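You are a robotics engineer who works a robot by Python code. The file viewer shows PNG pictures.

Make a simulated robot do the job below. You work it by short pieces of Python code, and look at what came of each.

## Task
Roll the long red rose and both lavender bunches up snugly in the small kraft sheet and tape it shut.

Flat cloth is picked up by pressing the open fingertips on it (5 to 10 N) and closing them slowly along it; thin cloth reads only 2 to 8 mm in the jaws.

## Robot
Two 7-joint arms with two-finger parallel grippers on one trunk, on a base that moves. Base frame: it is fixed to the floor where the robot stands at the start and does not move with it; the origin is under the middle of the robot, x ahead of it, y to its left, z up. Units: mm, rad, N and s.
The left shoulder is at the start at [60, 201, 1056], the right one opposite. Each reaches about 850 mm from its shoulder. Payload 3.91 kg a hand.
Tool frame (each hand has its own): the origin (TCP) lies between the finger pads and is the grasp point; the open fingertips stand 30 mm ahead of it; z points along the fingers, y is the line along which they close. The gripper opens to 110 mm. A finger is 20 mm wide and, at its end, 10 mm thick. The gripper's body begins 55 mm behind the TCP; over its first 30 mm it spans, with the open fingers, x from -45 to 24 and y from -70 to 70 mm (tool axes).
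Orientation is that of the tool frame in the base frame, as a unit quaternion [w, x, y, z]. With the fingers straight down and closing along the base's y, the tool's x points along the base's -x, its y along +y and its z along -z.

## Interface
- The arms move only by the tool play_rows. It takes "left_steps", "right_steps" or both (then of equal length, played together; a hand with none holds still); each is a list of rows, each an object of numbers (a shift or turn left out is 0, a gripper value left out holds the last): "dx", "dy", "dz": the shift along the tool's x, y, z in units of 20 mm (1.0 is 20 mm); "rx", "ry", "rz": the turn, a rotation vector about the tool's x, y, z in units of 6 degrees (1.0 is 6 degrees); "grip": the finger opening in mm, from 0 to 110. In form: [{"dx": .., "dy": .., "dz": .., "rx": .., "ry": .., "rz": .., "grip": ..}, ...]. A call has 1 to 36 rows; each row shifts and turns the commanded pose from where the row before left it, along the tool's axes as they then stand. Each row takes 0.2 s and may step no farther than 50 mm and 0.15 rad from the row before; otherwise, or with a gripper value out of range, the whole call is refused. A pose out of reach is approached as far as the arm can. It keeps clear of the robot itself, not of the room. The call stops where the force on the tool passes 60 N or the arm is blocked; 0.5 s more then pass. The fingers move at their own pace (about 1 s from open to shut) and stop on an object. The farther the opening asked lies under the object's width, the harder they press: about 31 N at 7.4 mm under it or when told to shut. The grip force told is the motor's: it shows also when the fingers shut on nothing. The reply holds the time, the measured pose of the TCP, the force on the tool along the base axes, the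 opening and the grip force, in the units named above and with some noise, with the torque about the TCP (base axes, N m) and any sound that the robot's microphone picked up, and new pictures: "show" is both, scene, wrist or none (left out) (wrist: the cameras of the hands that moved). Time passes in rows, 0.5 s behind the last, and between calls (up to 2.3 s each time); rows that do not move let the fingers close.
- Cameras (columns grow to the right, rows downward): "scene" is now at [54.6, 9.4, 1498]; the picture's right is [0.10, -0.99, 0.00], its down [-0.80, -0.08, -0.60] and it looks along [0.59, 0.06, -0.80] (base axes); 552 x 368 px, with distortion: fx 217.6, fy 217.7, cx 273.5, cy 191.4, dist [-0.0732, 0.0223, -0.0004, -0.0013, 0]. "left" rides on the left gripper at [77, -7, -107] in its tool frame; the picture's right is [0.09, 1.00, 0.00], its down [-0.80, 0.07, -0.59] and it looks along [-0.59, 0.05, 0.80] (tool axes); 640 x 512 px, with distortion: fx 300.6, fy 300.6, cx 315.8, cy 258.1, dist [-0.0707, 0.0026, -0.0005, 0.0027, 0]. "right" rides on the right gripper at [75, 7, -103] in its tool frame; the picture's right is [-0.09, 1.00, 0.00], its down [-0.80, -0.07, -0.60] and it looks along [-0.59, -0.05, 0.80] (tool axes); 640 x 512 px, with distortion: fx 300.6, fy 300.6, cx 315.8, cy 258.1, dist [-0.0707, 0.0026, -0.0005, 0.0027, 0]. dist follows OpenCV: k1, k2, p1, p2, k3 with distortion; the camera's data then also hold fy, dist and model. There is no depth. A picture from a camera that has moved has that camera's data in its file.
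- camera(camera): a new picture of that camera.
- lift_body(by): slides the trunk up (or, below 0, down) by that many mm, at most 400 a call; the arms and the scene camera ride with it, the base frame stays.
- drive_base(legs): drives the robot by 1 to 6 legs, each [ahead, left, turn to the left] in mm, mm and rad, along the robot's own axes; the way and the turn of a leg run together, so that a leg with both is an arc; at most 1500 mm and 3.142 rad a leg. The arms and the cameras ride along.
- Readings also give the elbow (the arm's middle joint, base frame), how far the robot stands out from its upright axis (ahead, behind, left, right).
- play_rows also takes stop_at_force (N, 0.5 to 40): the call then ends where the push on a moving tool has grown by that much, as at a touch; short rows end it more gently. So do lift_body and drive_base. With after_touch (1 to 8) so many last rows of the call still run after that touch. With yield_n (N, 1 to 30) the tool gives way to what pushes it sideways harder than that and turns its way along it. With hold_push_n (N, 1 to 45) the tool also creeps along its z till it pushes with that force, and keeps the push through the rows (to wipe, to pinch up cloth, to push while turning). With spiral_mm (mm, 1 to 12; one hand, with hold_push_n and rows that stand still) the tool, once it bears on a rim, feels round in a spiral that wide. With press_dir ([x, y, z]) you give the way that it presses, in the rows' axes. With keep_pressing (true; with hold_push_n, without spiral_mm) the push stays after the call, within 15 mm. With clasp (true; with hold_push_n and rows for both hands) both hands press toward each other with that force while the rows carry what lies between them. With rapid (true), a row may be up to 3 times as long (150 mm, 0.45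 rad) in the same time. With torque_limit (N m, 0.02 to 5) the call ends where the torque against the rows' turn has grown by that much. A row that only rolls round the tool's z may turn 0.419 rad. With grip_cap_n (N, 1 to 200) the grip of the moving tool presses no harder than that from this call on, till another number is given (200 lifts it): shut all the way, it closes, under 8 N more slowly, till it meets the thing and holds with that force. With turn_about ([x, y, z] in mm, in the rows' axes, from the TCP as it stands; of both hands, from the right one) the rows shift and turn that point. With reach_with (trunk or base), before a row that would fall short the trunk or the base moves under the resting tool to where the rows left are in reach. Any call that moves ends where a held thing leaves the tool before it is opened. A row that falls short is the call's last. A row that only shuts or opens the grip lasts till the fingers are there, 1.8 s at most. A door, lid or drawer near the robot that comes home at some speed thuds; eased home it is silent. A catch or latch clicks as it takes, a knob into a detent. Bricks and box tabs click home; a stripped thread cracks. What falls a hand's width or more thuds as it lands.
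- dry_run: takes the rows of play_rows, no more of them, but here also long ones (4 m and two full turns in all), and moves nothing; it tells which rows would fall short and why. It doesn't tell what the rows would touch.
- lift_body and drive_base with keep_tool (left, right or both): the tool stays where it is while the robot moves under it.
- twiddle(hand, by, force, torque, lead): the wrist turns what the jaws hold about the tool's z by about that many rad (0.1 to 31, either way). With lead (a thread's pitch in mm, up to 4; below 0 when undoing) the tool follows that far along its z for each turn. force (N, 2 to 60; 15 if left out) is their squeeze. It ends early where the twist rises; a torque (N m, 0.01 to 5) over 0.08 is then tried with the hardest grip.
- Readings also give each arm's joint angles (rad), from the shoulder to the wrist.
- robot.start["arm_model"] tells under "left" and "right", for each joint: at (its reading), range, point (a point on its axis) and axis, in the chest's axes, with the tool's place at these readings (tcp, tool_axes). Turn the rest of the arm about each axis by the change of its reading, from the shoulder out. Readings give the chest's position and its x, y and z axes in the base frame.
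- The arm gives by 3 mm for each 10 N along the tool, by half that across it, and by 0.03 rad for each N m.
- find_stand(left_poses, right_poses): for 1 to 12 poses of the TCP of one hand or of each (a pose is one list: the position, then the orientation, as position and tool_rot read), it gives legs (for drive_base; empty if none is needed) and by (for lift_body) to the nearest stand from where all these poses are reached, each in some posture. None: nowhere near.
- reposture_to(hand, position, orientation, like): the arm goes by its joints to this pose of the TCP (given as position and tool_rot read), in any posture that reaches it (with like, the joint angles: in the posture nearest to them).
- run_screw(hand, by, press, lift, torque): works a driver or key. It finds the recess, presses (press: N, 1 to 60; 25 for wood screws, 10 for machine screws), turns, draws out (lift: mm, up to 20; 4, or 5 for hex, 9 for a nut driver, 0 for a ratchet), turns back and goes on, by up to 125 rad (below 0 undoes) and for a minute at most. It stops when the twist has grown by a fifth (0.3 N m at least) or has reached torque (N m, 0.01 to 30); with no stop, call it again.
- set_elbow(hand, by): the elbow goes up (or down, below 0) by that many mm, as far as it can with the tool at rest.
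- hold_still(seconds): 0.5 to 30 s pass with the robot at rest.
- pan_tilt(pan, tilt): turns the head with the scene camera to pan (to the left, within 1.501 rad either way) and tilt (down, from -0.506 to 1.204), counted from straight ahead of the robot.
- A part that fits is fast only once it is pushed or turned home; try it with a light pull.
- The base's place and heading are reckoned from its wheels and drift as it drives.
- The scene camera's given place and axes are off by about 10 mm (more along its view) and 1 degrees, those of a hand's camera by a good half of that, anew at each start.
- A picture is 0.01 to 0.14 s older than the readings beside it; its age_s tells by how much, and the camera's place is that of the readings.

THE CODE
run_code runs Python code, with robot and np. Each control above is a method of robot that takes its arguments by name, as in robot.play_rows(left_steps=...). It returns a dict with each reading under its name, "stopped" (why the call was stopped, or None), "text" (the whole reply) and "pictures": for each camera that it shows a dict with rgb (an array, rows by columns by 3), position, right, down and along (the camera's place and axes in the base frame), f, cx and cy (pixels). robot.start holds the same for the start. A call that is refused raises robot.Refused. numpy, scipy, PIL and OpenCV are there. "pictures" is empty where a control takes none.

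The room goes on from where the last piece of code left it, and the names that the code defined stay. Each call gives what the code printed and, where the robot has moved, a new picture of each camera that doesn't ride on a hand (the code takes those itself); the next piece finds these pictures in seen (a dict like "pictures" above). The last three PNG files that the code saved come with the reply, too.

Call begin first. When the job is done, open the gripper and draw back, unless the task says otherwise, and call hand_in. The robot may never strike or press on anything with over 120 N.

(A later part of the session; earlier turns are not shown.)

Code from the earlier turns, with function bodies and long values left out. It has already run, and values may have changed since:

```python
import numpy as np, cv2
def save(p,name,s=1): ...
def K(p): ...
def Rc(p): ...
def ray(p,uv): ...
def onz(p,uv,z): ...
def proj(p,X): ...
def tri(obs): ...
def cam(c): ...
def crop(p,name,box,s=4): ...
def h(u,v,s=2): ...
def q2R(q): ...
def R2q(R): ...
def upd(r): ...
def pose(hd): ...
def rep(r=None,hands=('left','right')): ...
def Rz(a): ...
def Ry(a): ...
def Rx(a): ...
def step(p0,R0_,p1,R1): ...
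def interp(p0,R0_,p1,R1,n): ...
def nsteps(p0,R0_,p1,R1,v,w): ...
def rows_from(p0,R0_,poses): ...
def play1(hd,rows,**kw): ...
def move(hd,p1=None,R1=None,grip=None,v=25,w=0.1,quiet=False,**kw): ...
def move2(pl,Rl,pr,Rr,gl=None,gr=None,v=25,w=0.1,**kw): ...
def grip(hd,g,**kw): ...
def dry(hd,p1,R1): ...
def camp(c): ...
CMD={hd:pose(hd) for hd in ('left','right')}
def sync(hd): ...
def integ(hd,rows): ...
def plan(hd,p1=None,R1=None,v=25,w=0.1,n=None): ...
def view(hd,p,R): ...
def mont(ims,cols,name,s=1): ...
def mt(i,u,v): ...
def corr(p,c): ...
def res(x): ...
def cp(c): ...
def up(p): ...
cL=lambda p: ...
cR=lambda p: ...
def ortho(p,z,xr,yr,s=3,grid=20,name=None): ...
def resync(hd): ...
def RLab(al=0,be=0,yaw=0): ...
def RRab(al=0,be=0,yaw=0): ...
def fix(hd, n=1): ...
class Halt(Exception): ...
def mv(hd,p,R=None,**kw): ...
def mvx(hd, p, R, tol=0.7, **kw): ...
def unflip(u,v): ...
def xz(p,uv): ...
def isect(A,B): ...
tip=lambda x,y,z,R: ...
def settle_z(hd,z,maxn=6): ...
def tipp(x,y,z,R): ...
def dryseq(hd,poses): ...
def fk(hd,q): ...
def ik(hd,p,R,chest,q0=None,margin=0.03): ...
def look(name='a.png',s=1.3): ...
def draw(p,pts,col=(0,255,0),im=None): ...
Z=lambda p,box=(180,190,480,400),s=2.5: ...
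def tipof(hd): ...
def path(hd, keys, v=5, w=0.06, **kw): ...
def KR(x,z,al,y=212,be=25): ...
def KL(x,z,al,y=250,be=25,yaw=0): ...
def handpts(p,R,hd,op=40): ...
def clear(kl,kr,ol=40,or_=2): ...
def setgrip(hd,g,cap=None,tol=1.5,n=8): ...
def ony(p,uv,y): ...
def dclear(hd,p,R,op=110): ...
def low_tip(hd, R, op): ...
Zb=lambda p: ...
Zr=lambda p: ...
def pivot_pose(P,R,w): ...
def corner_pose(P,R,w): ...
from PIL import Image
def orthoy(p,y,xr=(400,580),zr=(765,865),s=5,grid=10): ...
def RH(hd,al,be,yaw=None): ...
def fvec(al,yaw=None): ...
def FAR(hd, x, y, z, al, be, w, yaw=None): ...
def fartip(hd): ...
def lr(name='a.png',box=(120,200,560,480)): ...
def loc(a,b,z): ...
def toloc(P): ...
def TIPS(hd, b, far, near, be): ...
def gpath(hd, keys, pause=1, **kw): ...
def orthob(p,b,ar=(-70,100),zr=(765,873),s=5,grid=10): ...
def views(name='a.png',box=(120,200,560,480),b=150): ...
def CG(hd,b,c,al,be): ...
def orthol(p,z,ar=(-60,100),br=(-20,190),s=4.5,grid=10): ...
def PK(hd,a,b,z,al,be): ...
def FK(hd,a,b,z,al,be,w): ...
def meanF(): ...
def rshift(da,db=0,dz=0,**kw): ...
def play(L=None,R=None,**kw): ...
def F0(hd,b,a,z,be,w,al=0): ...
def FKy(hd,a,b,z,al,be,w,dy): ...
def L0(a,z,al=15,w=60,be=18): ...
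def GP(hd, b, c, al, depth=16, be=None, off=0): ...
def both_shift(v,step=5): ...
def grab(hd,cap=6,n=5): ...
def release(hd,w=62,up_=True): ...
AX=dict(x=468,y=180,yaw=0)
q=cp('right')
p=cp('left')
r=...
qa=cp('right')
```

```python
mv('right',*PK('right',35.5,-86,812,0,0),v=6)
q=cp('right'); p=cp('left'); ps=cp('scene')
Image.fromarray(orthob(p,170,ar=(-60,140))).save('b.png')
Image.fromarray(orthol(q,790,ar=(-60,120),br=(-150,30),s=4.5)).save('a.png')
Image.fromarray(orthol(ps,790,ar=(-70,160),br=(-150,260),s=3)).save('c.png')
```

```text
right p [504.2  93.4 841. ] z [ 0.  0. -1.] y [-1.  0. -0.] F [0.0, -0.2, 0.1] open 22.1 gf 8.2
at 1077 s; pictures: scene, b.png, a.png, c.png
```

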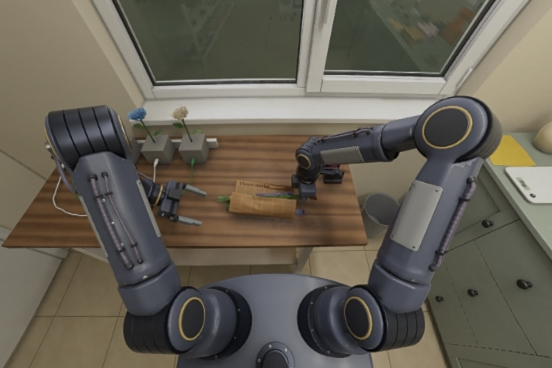

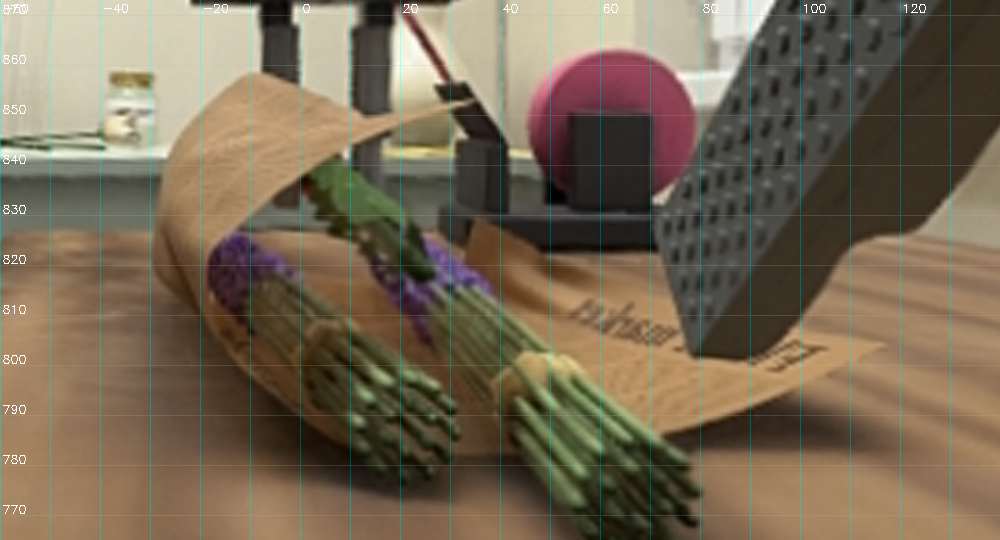

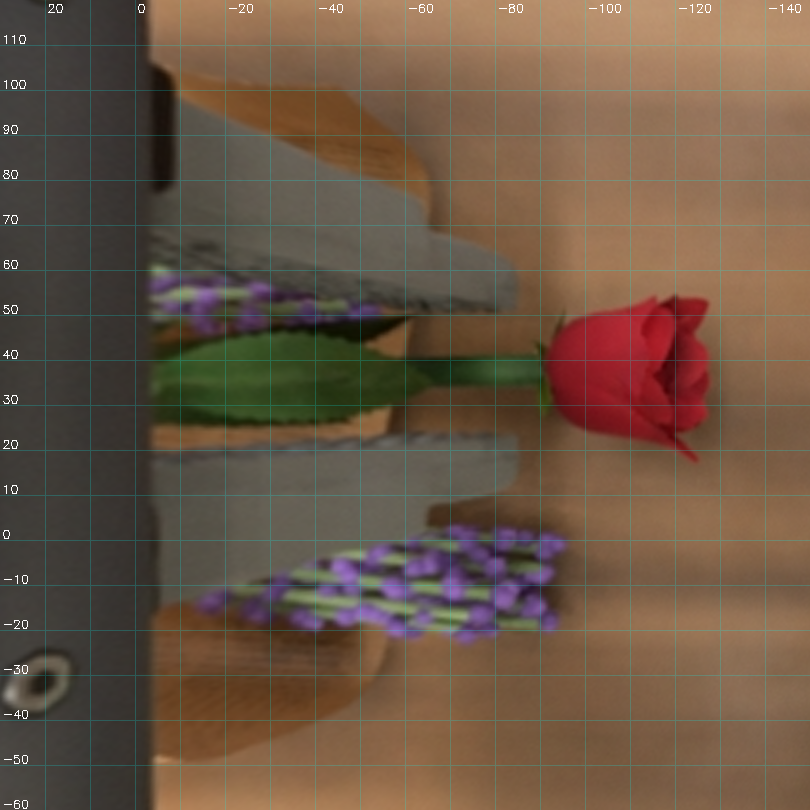

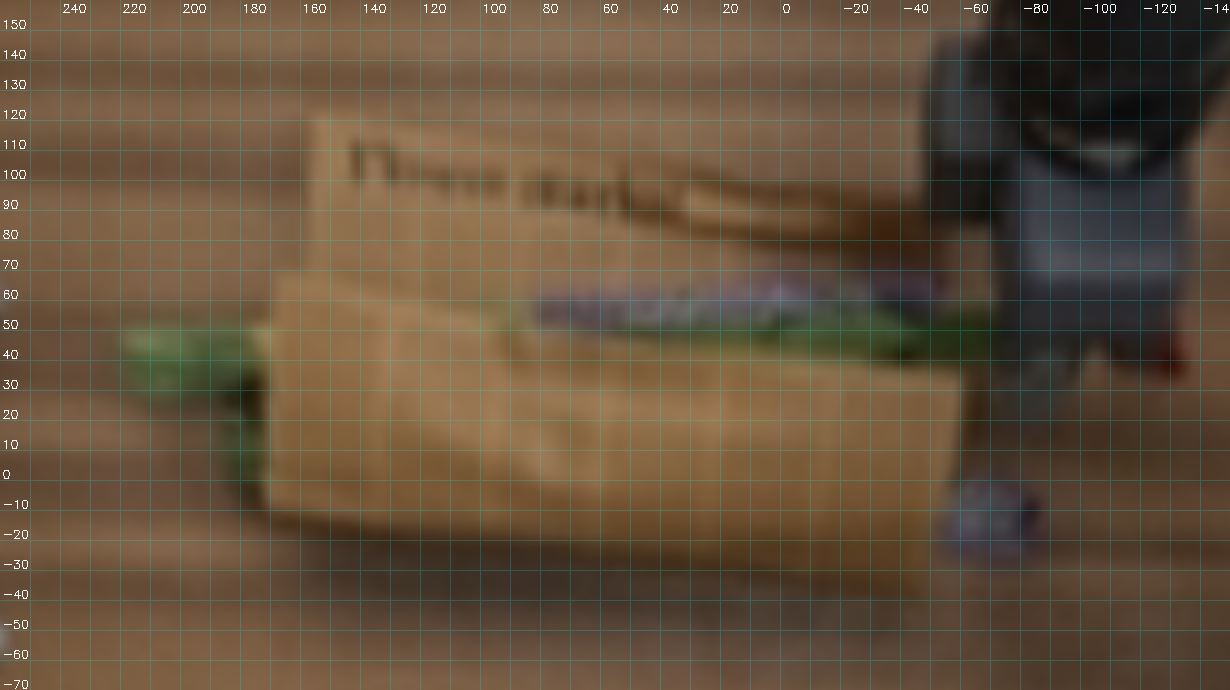

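```python
R_=RRab(0,0,-5.4); mv('right',loc(-3,-86,813)-30*R_[:,2],R_,v=8)
mv('left',[465,400,925],RLab(0,30),grip=36)
R_=RLab(-8,5,3.3); k=(loc(54,85,875)-30*R_[:,2],R_); print(clear(k,CMD['right'],36,22)); mvx('left',*k)
p=cp('left'); print(toloc(p['position']))
Image.fromarray(orthol(p,792,ar=(-40,140),br=(-20,250),s=4.5)).save('a.png')
```

```text
right p [466.2  94.  842.2] z [ 0. -0. -1.] y [-1.    0.09 -0.  ] F [-0.2, 0.6, 0.4] open 22.1 gf 8.3
left p [464.3 399.3 928.2] z [ 0.01 -0.5  -0.87] y [1.   0.01 0.01] F [-0.7, -0.5, 0.0] open 36.2 gf 0.0
(82.2, 90.2, 33.0)
left p [526.2 267.3 905.2] z [-0.13 -0.09 -0.99] y [ 0.99  0.06 -0.14] F [-0.6, 1.4, -0.8] open 36.2 gf 0.1
[  56.7  175.4 1005.8]
at 1084 s; pictures: scene, a.png
```

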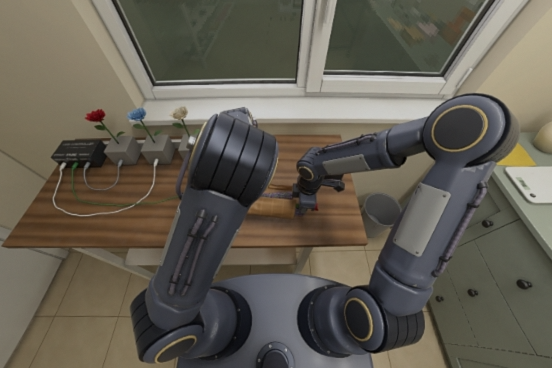

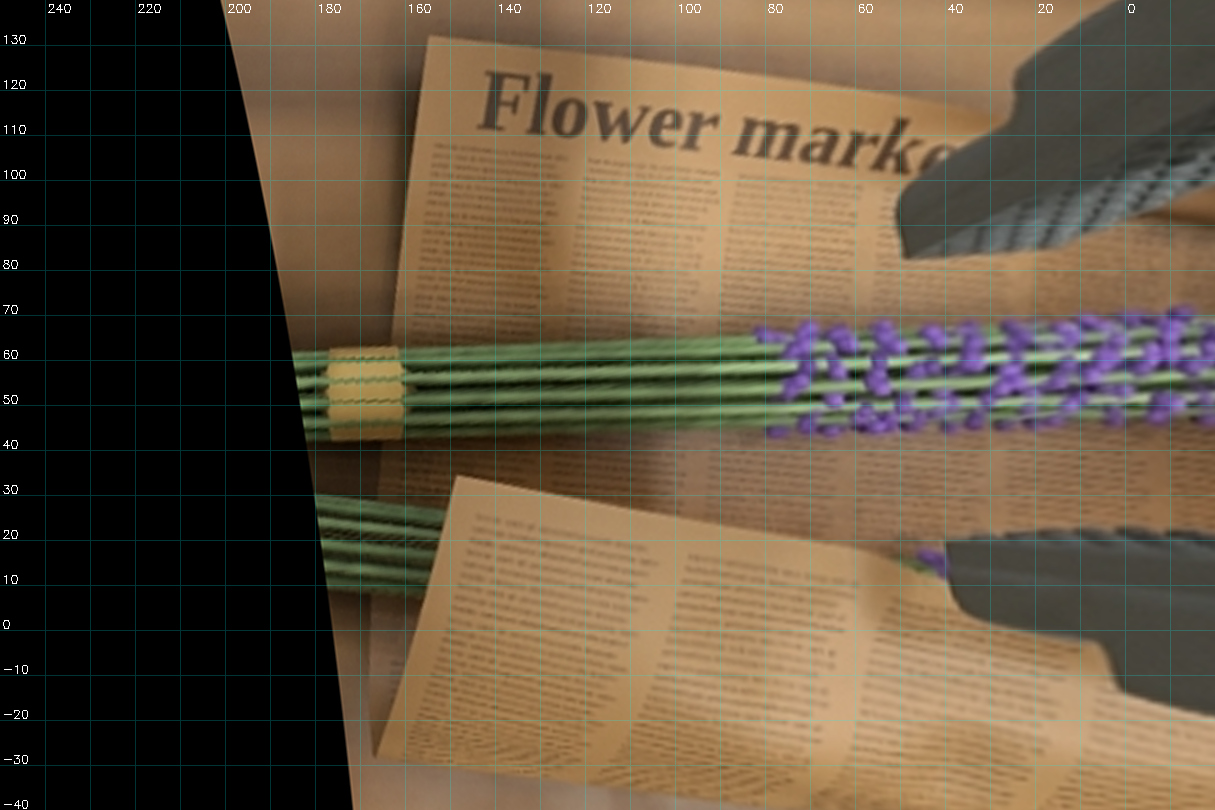

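```python
def PY(hd,a,b,z,al,be,yaw):
    R=RH(hd,al,be,AX['yaw']+yaw); return loc(a,b,z)-30*R[:,2],R
mvx('left',*PY('left',55.5,85,815,-5,3,2),grip=32,v=15)
r=mv('left',*PY('left',55.3,85,785.8,-5,3,2),v=5,stop_at_force=3); print(r['stopped'])
if r['stopped']: raise Halt('touch')
r=play1('left',[{'grip':24.0},{},{'grip':15.0},{},{}],grip_cap_n=8); print(r['left_opening'],r['left_gripper_force'])
if r['left_gripper_force']<5: r=play1('left',[{},{},{}]); print(r['left_opening'],r['left_gripper_force'])
path('left',[PY('left',55.3,85,791,-5,3,2),PY('left',47,53,791,-5,3,-6)],v=8)
p=cp('left'); q=cp('right')
mont([Z(p,(100,200,540,500),2),Z(q,(120,170,560,470),2)],2,'a.png',1)
```

```text
left p [525.8 266.1 844.5] z [-0.08 -0.05 -1.  ] y [ 1.    0.04 -0.09] F [0.3, 0.1, 0.2] open 32.0 gf 0.0
left p [525.9 268.1 815.3] z [-0.08 -0.05 -1.  ] y [ 1.    0.04 -0.09] F [0.0, 0.8, 1.3] open 32.0 gf 0.1
None
22.0 5.1
left p [520.6 235.1 821.2] z [-0.09 -0.04 -1.  ] y [ 0.99 -0.09 -0.08] F [-0.3, 0.2, 0.9] open 22.0 gf 5.4
at 1091 s; pictures: scene, a.png
```

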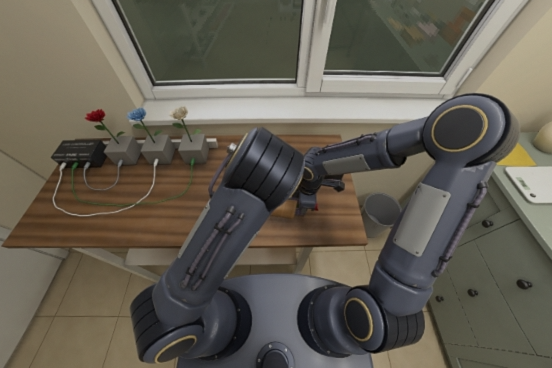

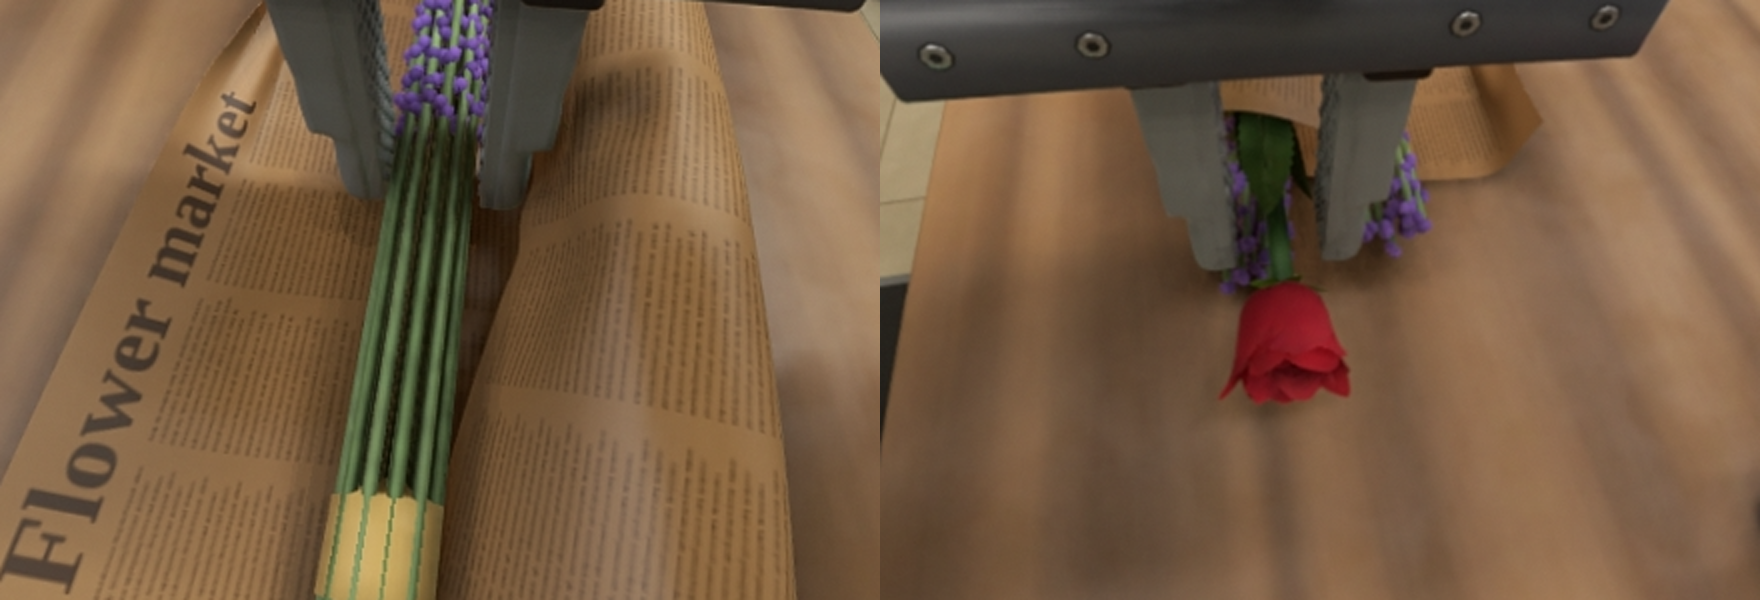

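```python
mv('left',*PY('left',47,53,786.8,-5,3,-6),v=3)
play1('left',[{'grip':27.0},{},{}],grip_cap_n=200)
mv('left',*PY('left',50,53,812,-8,3,-6),v=8)
mv('left',*PY('left',62,60,885,-8,8,-6),v=15)
p=cp('left'); q=cp('right'); print(toloc(p['position']))
Image.fromarray(orthol(p,792,ar=(-60,140),br=(-60,210),s=4.3)).save('a.png')
Image.fromarray(orthol(q,790,ar=(-60,120),br=(-150,30),s=4.5)).save('b.png')
```

```text
left p [518.5 234.6 817.7] z [-0.09 -0.04 -1.  ] y [ 0.99 -0.09 -0.08] F [-0.2, 0.3, 0.5] open 22.0 gf 5.7
left p [522.6 232.6 843.4] z [-0.14 -0.03 -0.99] y [ 0.99 -0.09 -0.13] F [-0.5, -0.5, 0.2] open 27.0 gf 0.1
left p [535.  241.8 915.4] z [-0.15 -0.12 -0.98] y [ 0.99 -0.1  -0.14] F [-0.5, 0.0, -0.2] open 27.0 gf 0.0
[  77.4  154.3 1012.7]
at 1096 s; pictures: scene, a.png, b.png
```

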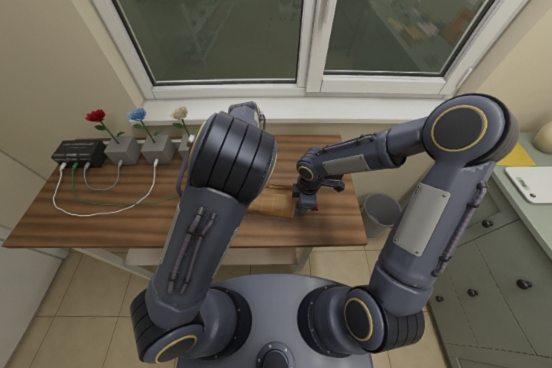

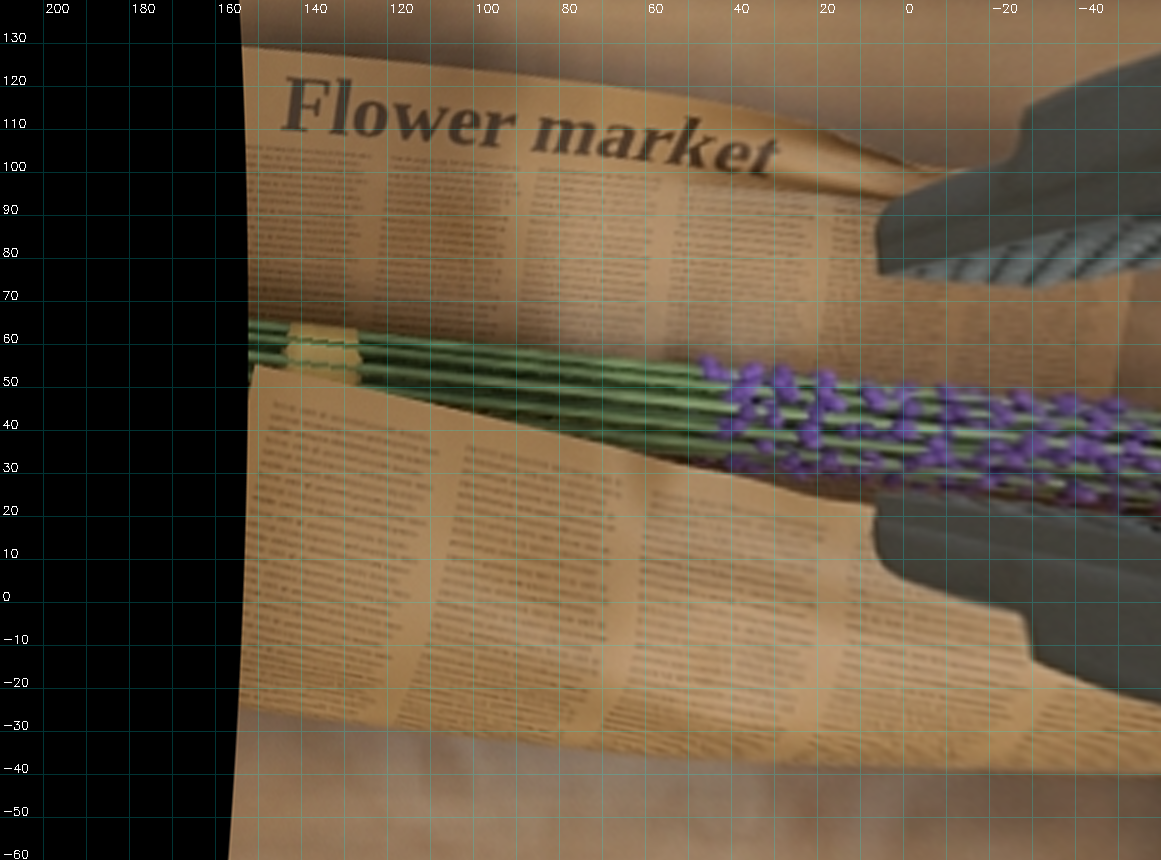

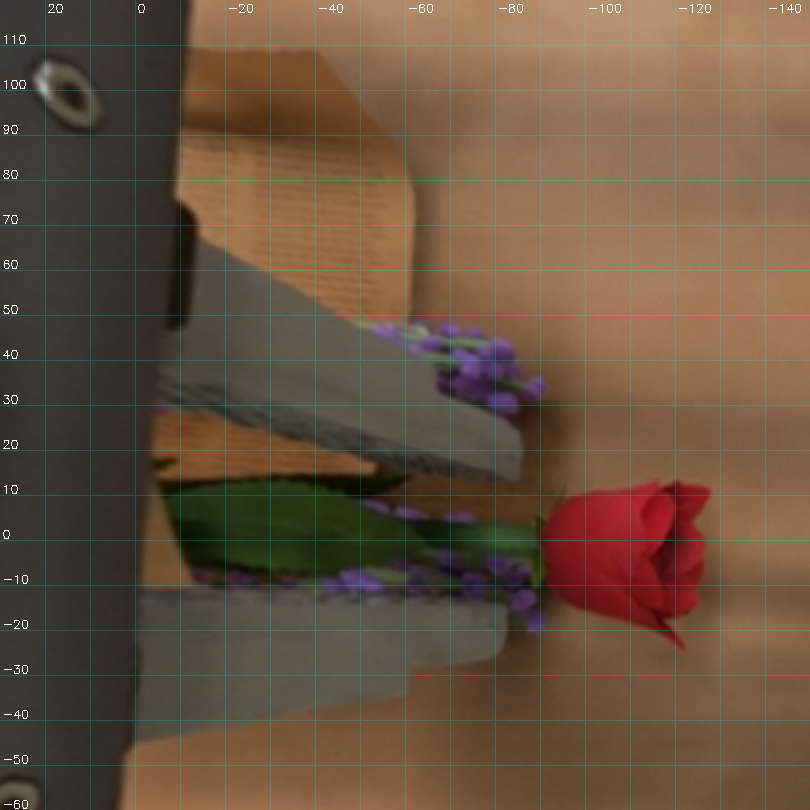

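```python
o=loc(12.5,0,0); AX0=dict(AX); AX=dict(x=o[0],y=o[1],yaw=-6.0); YAW=-6.0
print(toloc(tipof('right')))
k=FK('left',48,45,860,-25,12,90); print(clear(k,CMD['right'],90,22),clear(FK('left',23,45,789,-25,12,90),CMD['right'],90,22))
mv('left',*FK('left',52,45,870,-25,12,90),grip=90)
mvx('left',*FK('left',47,45,790,-25,12,90),v=12)
mv('left',*FK('left',23.5,45,789.5,-25,12,90),v=4)
print([toloc(t) for t in fartip('left')])
p=cp('left'); q=cp('right')
mont([Z(p,(100,200,540,500),2),Z(q,(120,170,560,470),2)],2,'a.png',1)
mont([orthol(p,792,ar=(-60,110),br=(10,200),s=4),orthol(q,792,ar=(-60,110),br=(-150,40),s=4)],2,'b.png',1)
```

```text
[ -4.8 -87.1 811.2]
(57.7, 73.9, 33.0) (60.7, 2.9, 33.0)
left p [509.6 226.9 916.2] z [-0.43 -0.16 -0.89] y [ 0.9  -0.09 -0.42] F [-0.7, -0.7, 0.0] open 89.4 gf 0.2
left p [504.  229.  836.2] z [-0.43 -0.15 -0.89] y [ 0.9  -0.09 -0.42] F [-0.2, -0.1, 0.1] open 89.4 gf 0.1
left p [480.5 231.3 836.8] z [-0.43 -0.15 -0.89] y [ 0.9  -0.09 -0.42] F [-0.5, 0.2, -0.8] open 89.4 gf 0.0
[array([ 23. ,  45.5, 791.3]), array([-58.2,  44.7, 828.8])]
at 1101 s; pictures: scene, a.png, b.png
```

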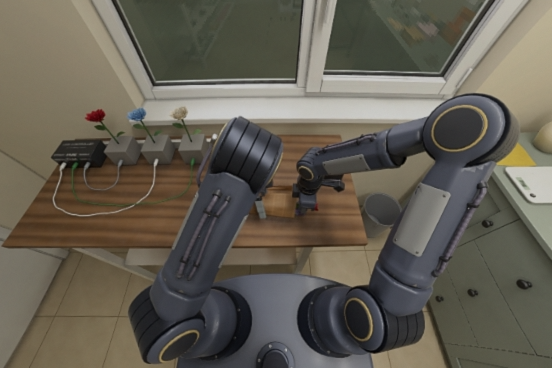

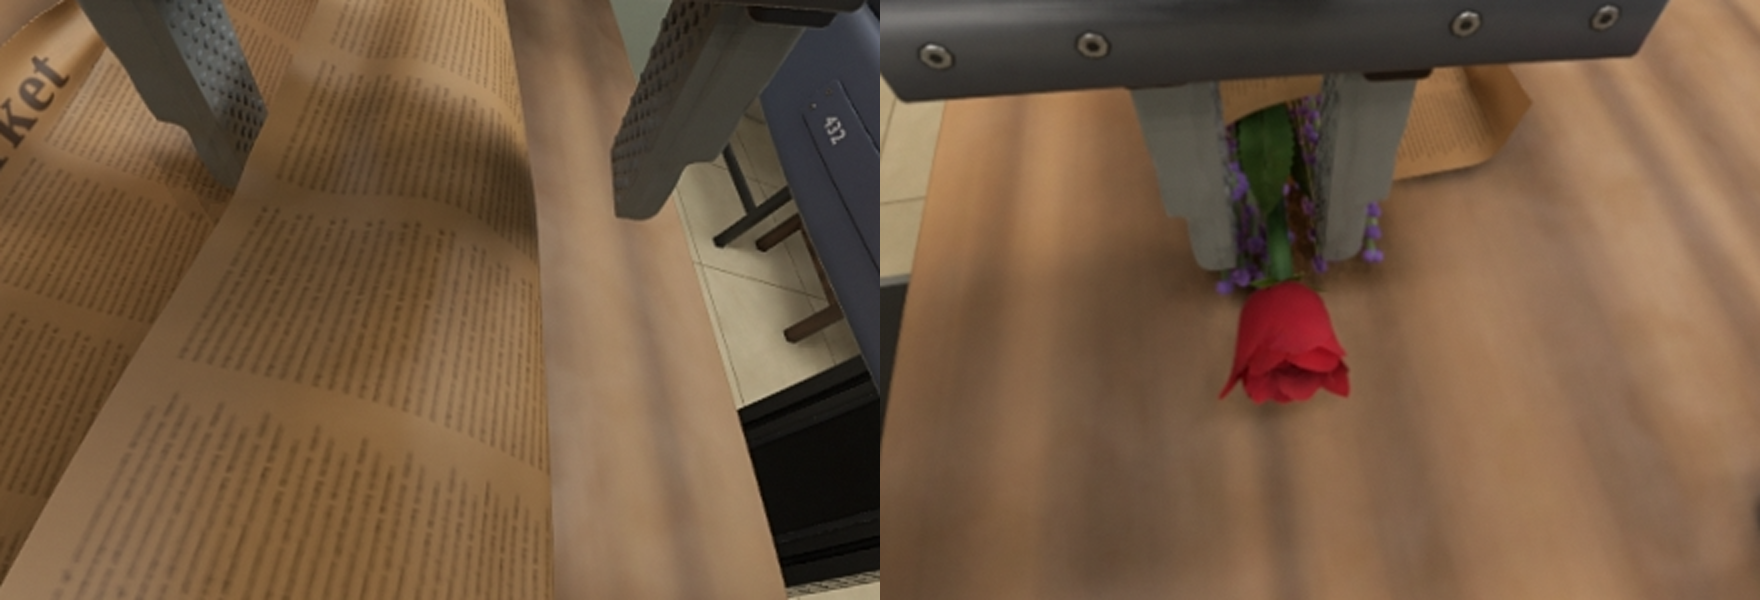

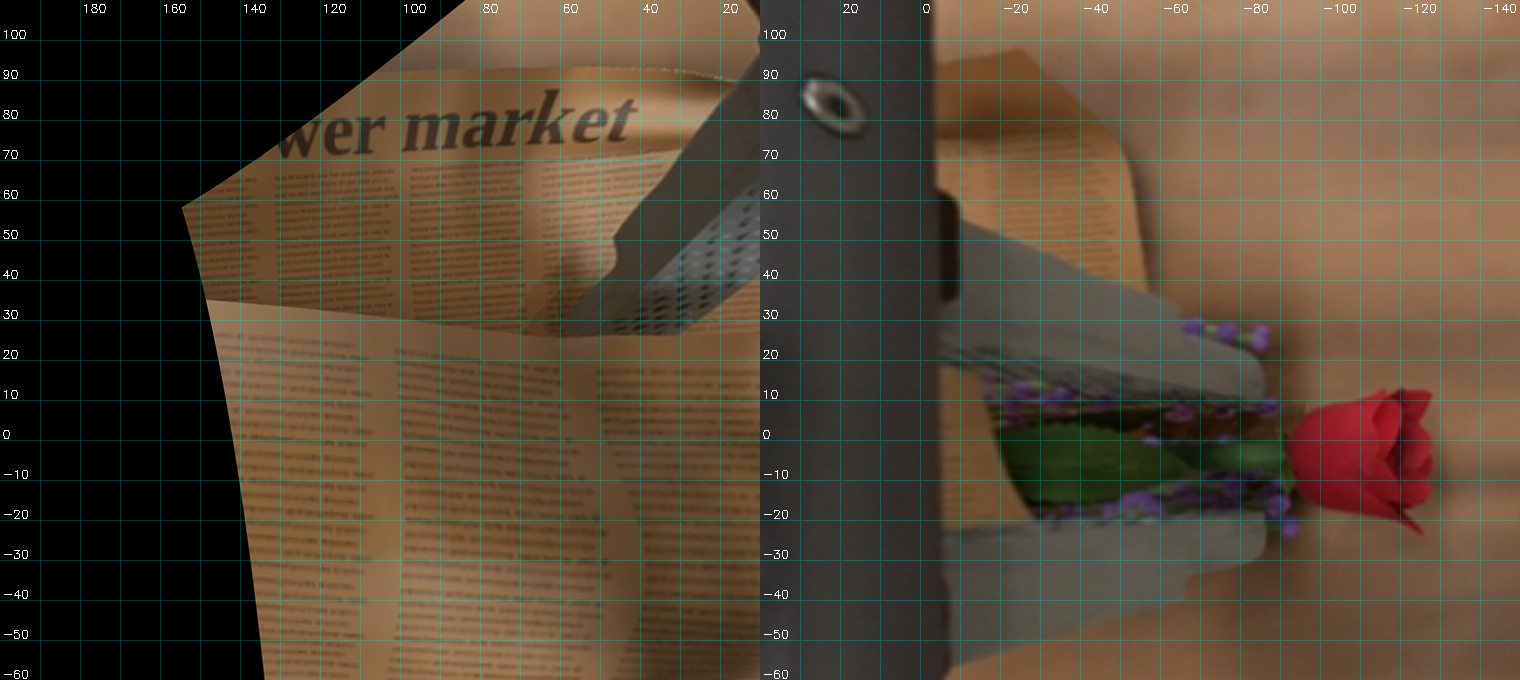

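```python
import inspect
print(AX, YAW)
print(fartip('left'), fartip('right'))
```

```text
{'x': np.float64(480.5), 'y': np.float64(180.0), 'yaw': -6.0} -6.0
(array([508.1, 222.9, 791.3]), array([427.3, 230.5, 828.8])) (array([477.6,  92.7, 811.2]), array([455.5,  94.8, 811.2]))
at 1101 s; pictures: none, as the robot has not moved
```

```python
ps=cp('scene'); pl=cp('left'); pr=cp('right')
from PIL import Image
mont([Z(ps,(190,130,370,290),5)],1,'a.png')
mont([up(pl),up(pr)],2,'b.png',1.4)
rep()
```

```text
left p [480.5 231.3 836.8] z [-0.43 -0.15 -0.89] y [ 0.9  -0.09 -0.42] F [-0.5, 0.2, -0.8] open 89.4 gf 0.0
right p [466.5  93.8 841.2] z [ 0. -0. -1.] y [-1.    0.09 -0.  ] F [-0.8, 0.2, 0.1] open 22.2 gf 7.7
at 1101 s; pictures: a.png, b.png
```

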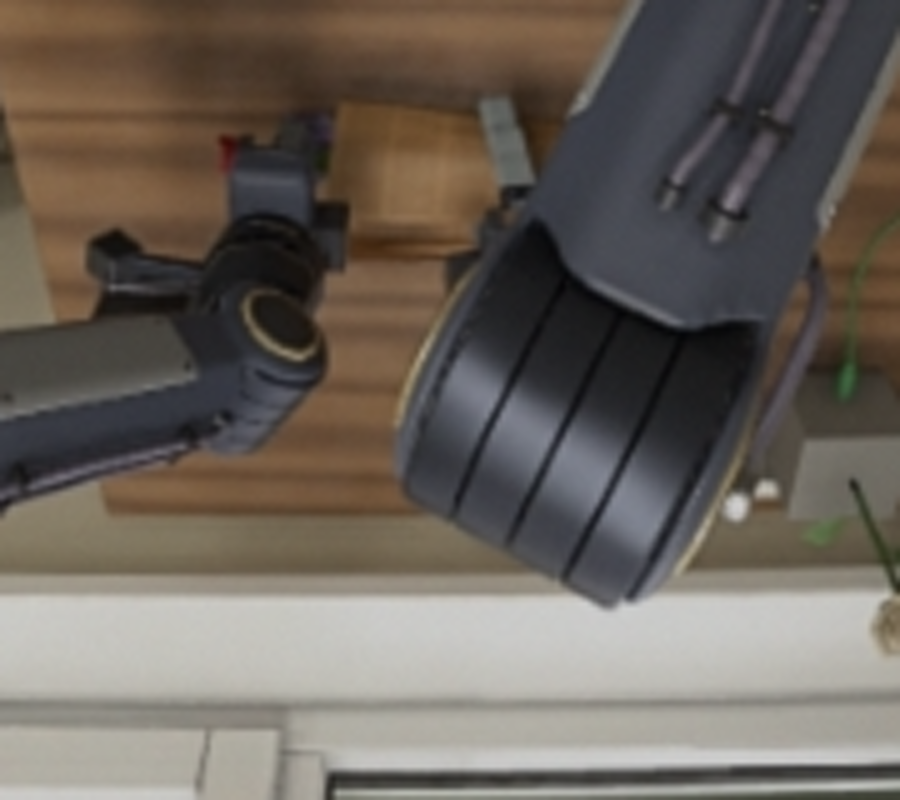

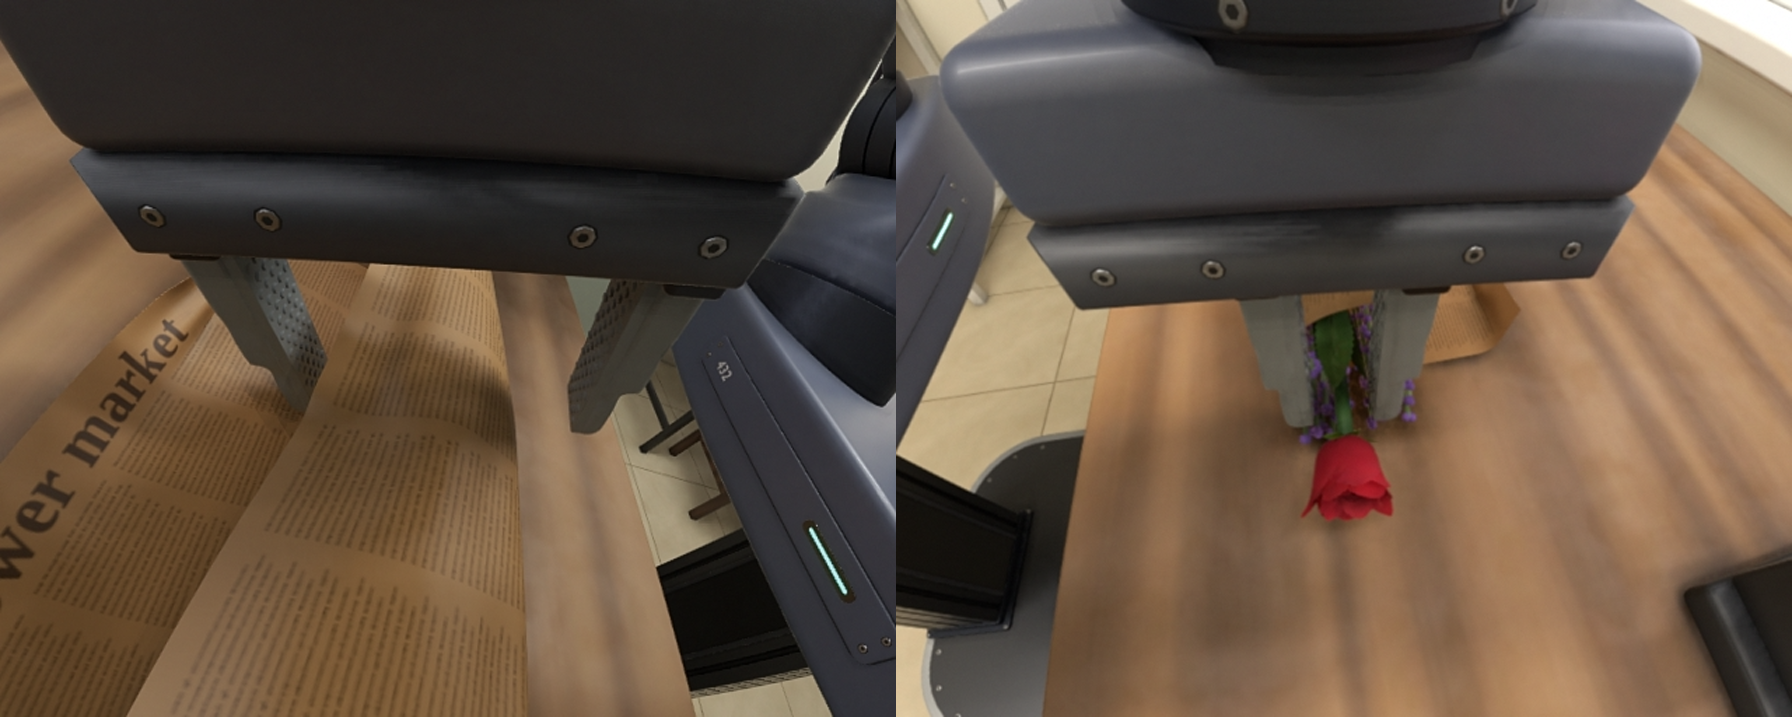

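```python
def SC(p,box=(190,130,370,290),s=5):
    im=Image.fromarray(p['rgb']).crop(box)
    return im.resize((int(im.width*s),int(im.height*s)),Image.BICUBIC)
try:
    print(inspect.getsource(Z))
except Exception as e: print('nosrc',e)
a=orthol(pr,795,ar=(-50,100),br=(-140,0),s=6)
print(type(a), getattr(a,'size',None))
mont([a],1,'a.png')
mont([Z(pr,(230,190,460,400),4)],1,'b.png')
mont([SC(ps,(170,120,370,260),5)],1,'c.png')
```

```text
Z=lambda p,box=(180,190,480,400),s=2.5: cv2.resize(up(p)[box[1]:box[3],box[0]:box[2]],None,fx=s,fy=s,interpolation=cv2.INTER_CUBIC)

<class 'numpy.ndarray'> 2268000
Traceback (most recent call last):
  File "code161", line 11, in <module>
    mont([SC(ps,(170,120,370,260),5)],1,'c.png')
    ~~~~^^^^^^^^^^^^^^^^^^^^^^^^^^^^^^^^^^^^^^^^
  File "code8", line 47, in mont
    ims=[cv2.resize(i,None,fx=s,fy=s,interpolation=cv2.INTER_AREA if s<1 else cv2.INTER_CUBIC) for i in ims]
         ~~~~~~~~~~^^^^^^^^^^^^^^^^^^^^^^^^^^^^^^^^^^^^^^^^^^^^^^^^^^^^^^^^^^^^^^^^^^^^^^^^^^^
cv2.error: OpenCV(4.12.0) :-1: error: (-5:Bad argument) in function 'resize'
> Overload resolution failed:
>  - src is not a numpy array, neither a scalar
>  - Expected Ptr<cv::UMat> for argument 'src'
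at 1101 s; pictures: a.png, b.png
```

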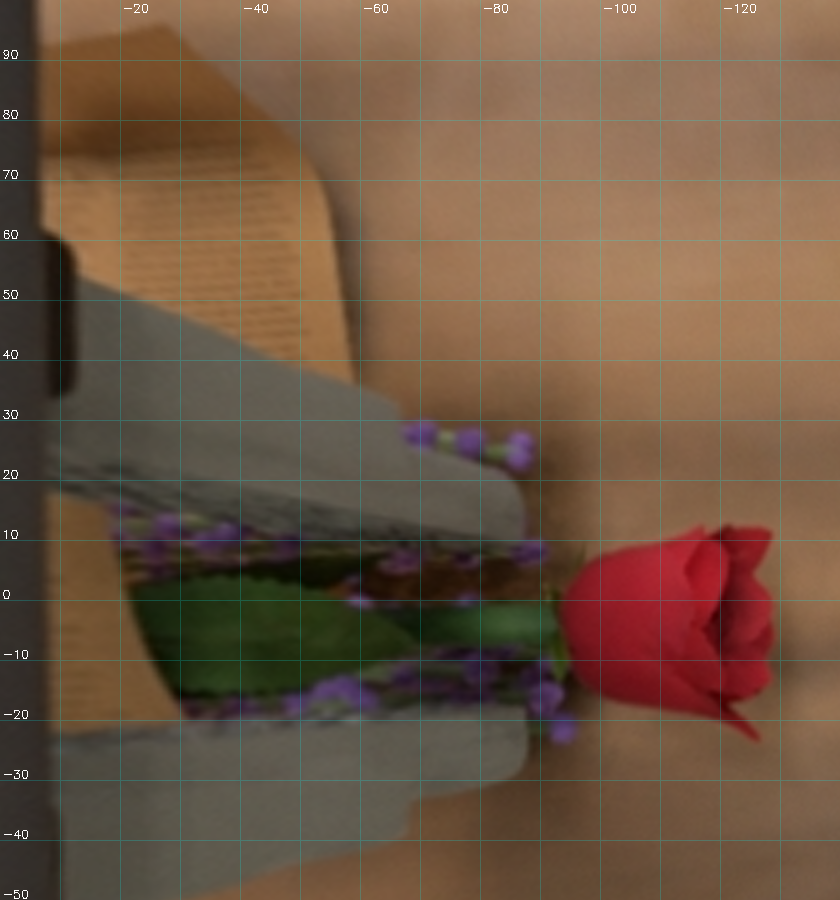

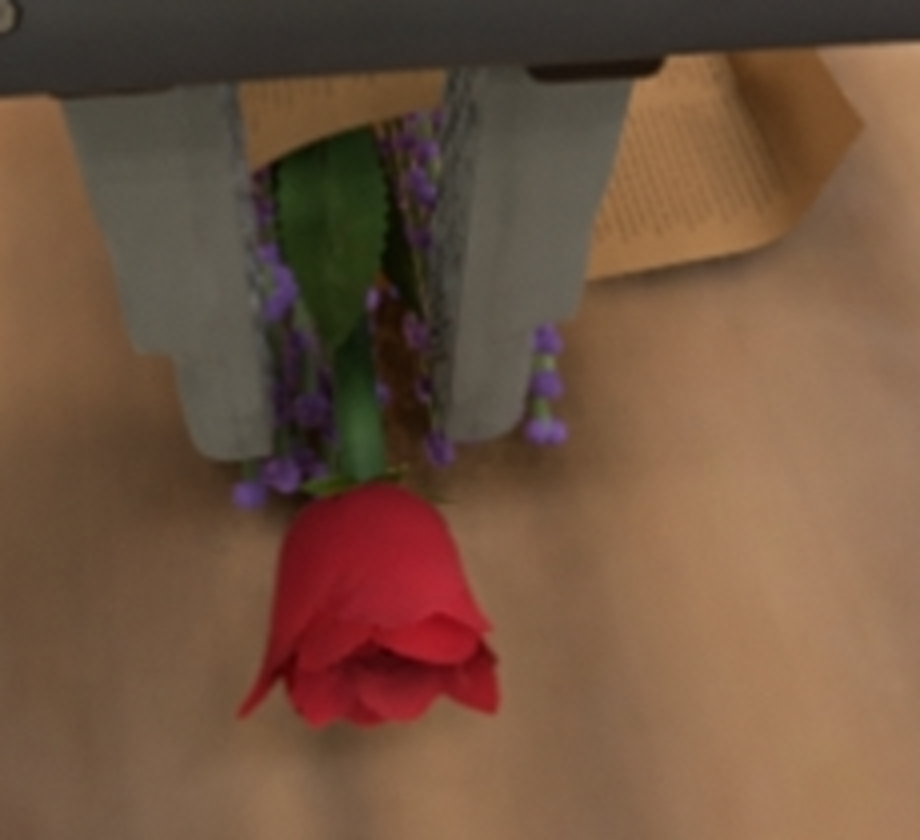

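```python
def SC(p,box=(170,120,370,260),s=5):
    return cv2.resize(p['rgb'][box[1]:box[3],box[0]:box[2]],None,fx=s,fy=s,interpolation=cv2.INTER_CUBIC)
ks=[TIPS('left',45,(23,790.5),(-63,815),12),TIPS('left',45,(23,790),(-66,800),12),TIPS('left',45,(23,789),(-66,789),12)]
print([round(k[2],1) for k in ks])
gpath('left',ks,grip_cap_n=8)
pl=cp('left'); pr=cp('right')
mont([Z(pl,(100,170,540,480),2),Z(pr,(200,190,460,400),2.95)],2,'a.png')
```

```text
[np.float64(89.4), np.float64(89.6), np.float64(89.0)]
left p [463.4 233.9 820.1] z [-0.02 -0.2  -0.98] y [ 1.  -0.1  0. ] F [-0.3, 0.4, -0.5] open 89.4 gf 0.0
tips [array([ 22.2,  46.1, 790.8]), array([-67.2,  45.5, 790.6])]
at 1103 s; pictures: scene, a.png
```

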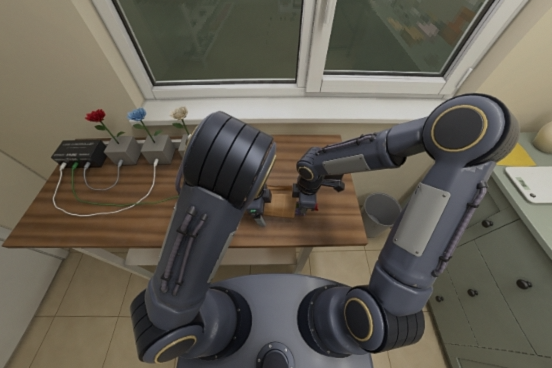

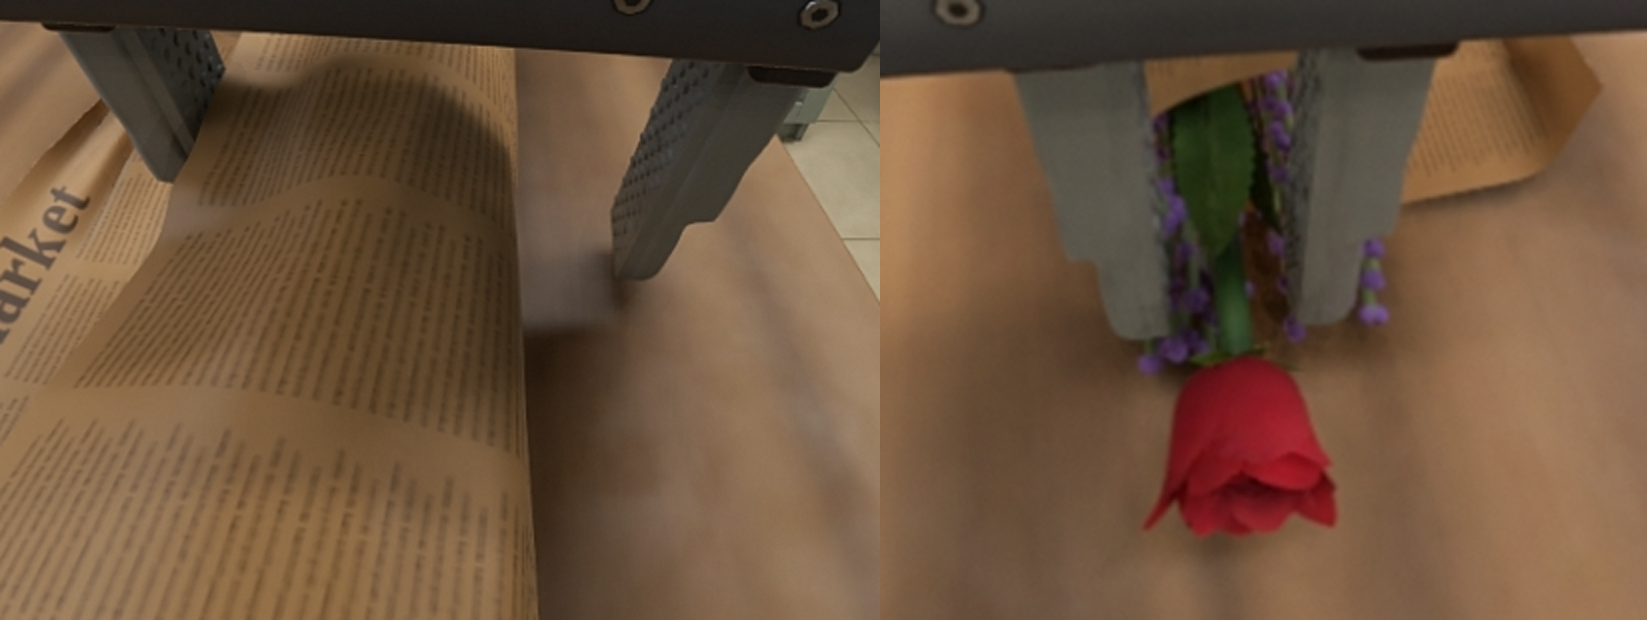

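```python
ks=[TIPS('left',45,(23.5,788.5),(23.5-w,788.5),12) for w in (85,80,75,70,65,60)]
gpath('left',ks,pause=1)
pl=cp('left'); pr=cp('right')
mont([Z(pl,(100,170,540,480),2),Z(pr,(200,190,460,400),2.95)],2,'a.png')
print(meanF())
```

```text
left p [478.9 231.5 817.3] z [-0.02 -0.2  -0.98] y [ 1.  -0.1 -0. ] F [-0.8, -0.6, -0.5] open 59.8 gf 0.4
tips [array([ 22.9,  45.3, 787.8]), array([-36.9,  44.9, 787.9])]
([array([-0.67, -1.28, -0.4 ]), array([-0.73,  0.23, -0.1 ])], 0.1, 22.2)
at 1107 s; pictures: scene, a.png
```

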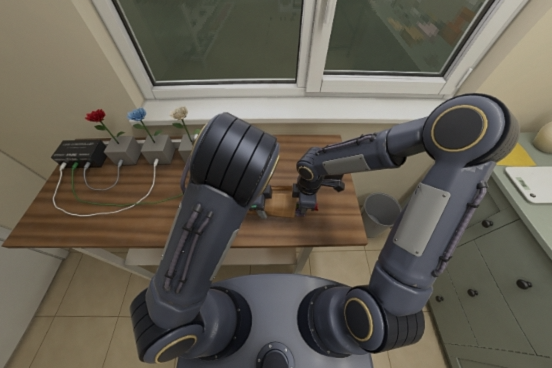

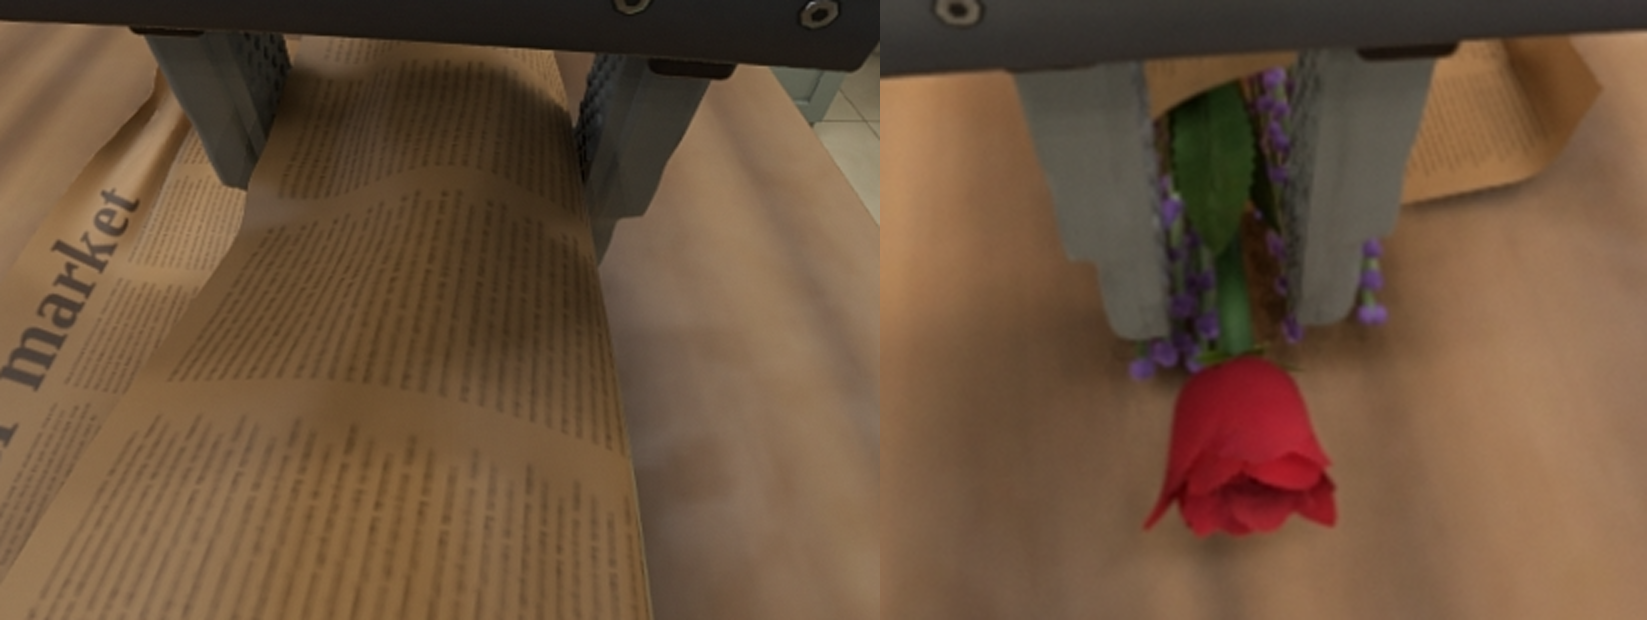

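```python
ks=[TIPS('left',45,(24.5,788.5),(24.5-w,788.5),12) for w in (56,52.5)]
gpath('left',ks,pause=2)
pl=cp('left'); pr=cp('right')
mont([Z(pl,(100,170,540,511),2),Z(pr,(200,190,460,400),3.25)],2,'a.png')
print(meanF())
mont([orthol(pr,795,ar=(-50,100),br=(-140,0),s=5)],1,'b.png')
```

```text
left p [483.3 230.6 818. ] z [-0.02 -0.2  -0.98] y [ 1.  -0.1  0. ] F [-0.2, 0.0, 0.3] open 52.1 gf 0.2
tips [array([ 23.7,  44.8, 788.7]), array([-28.4,  44.5, 788.5])]
([array([ 0.41, -0.06,  0.2 ]), array([-0.48,  0.75, -0.3 ])], 0.4, 22.2)
at 1110 s; pictures: scene, a.png, b.png
```

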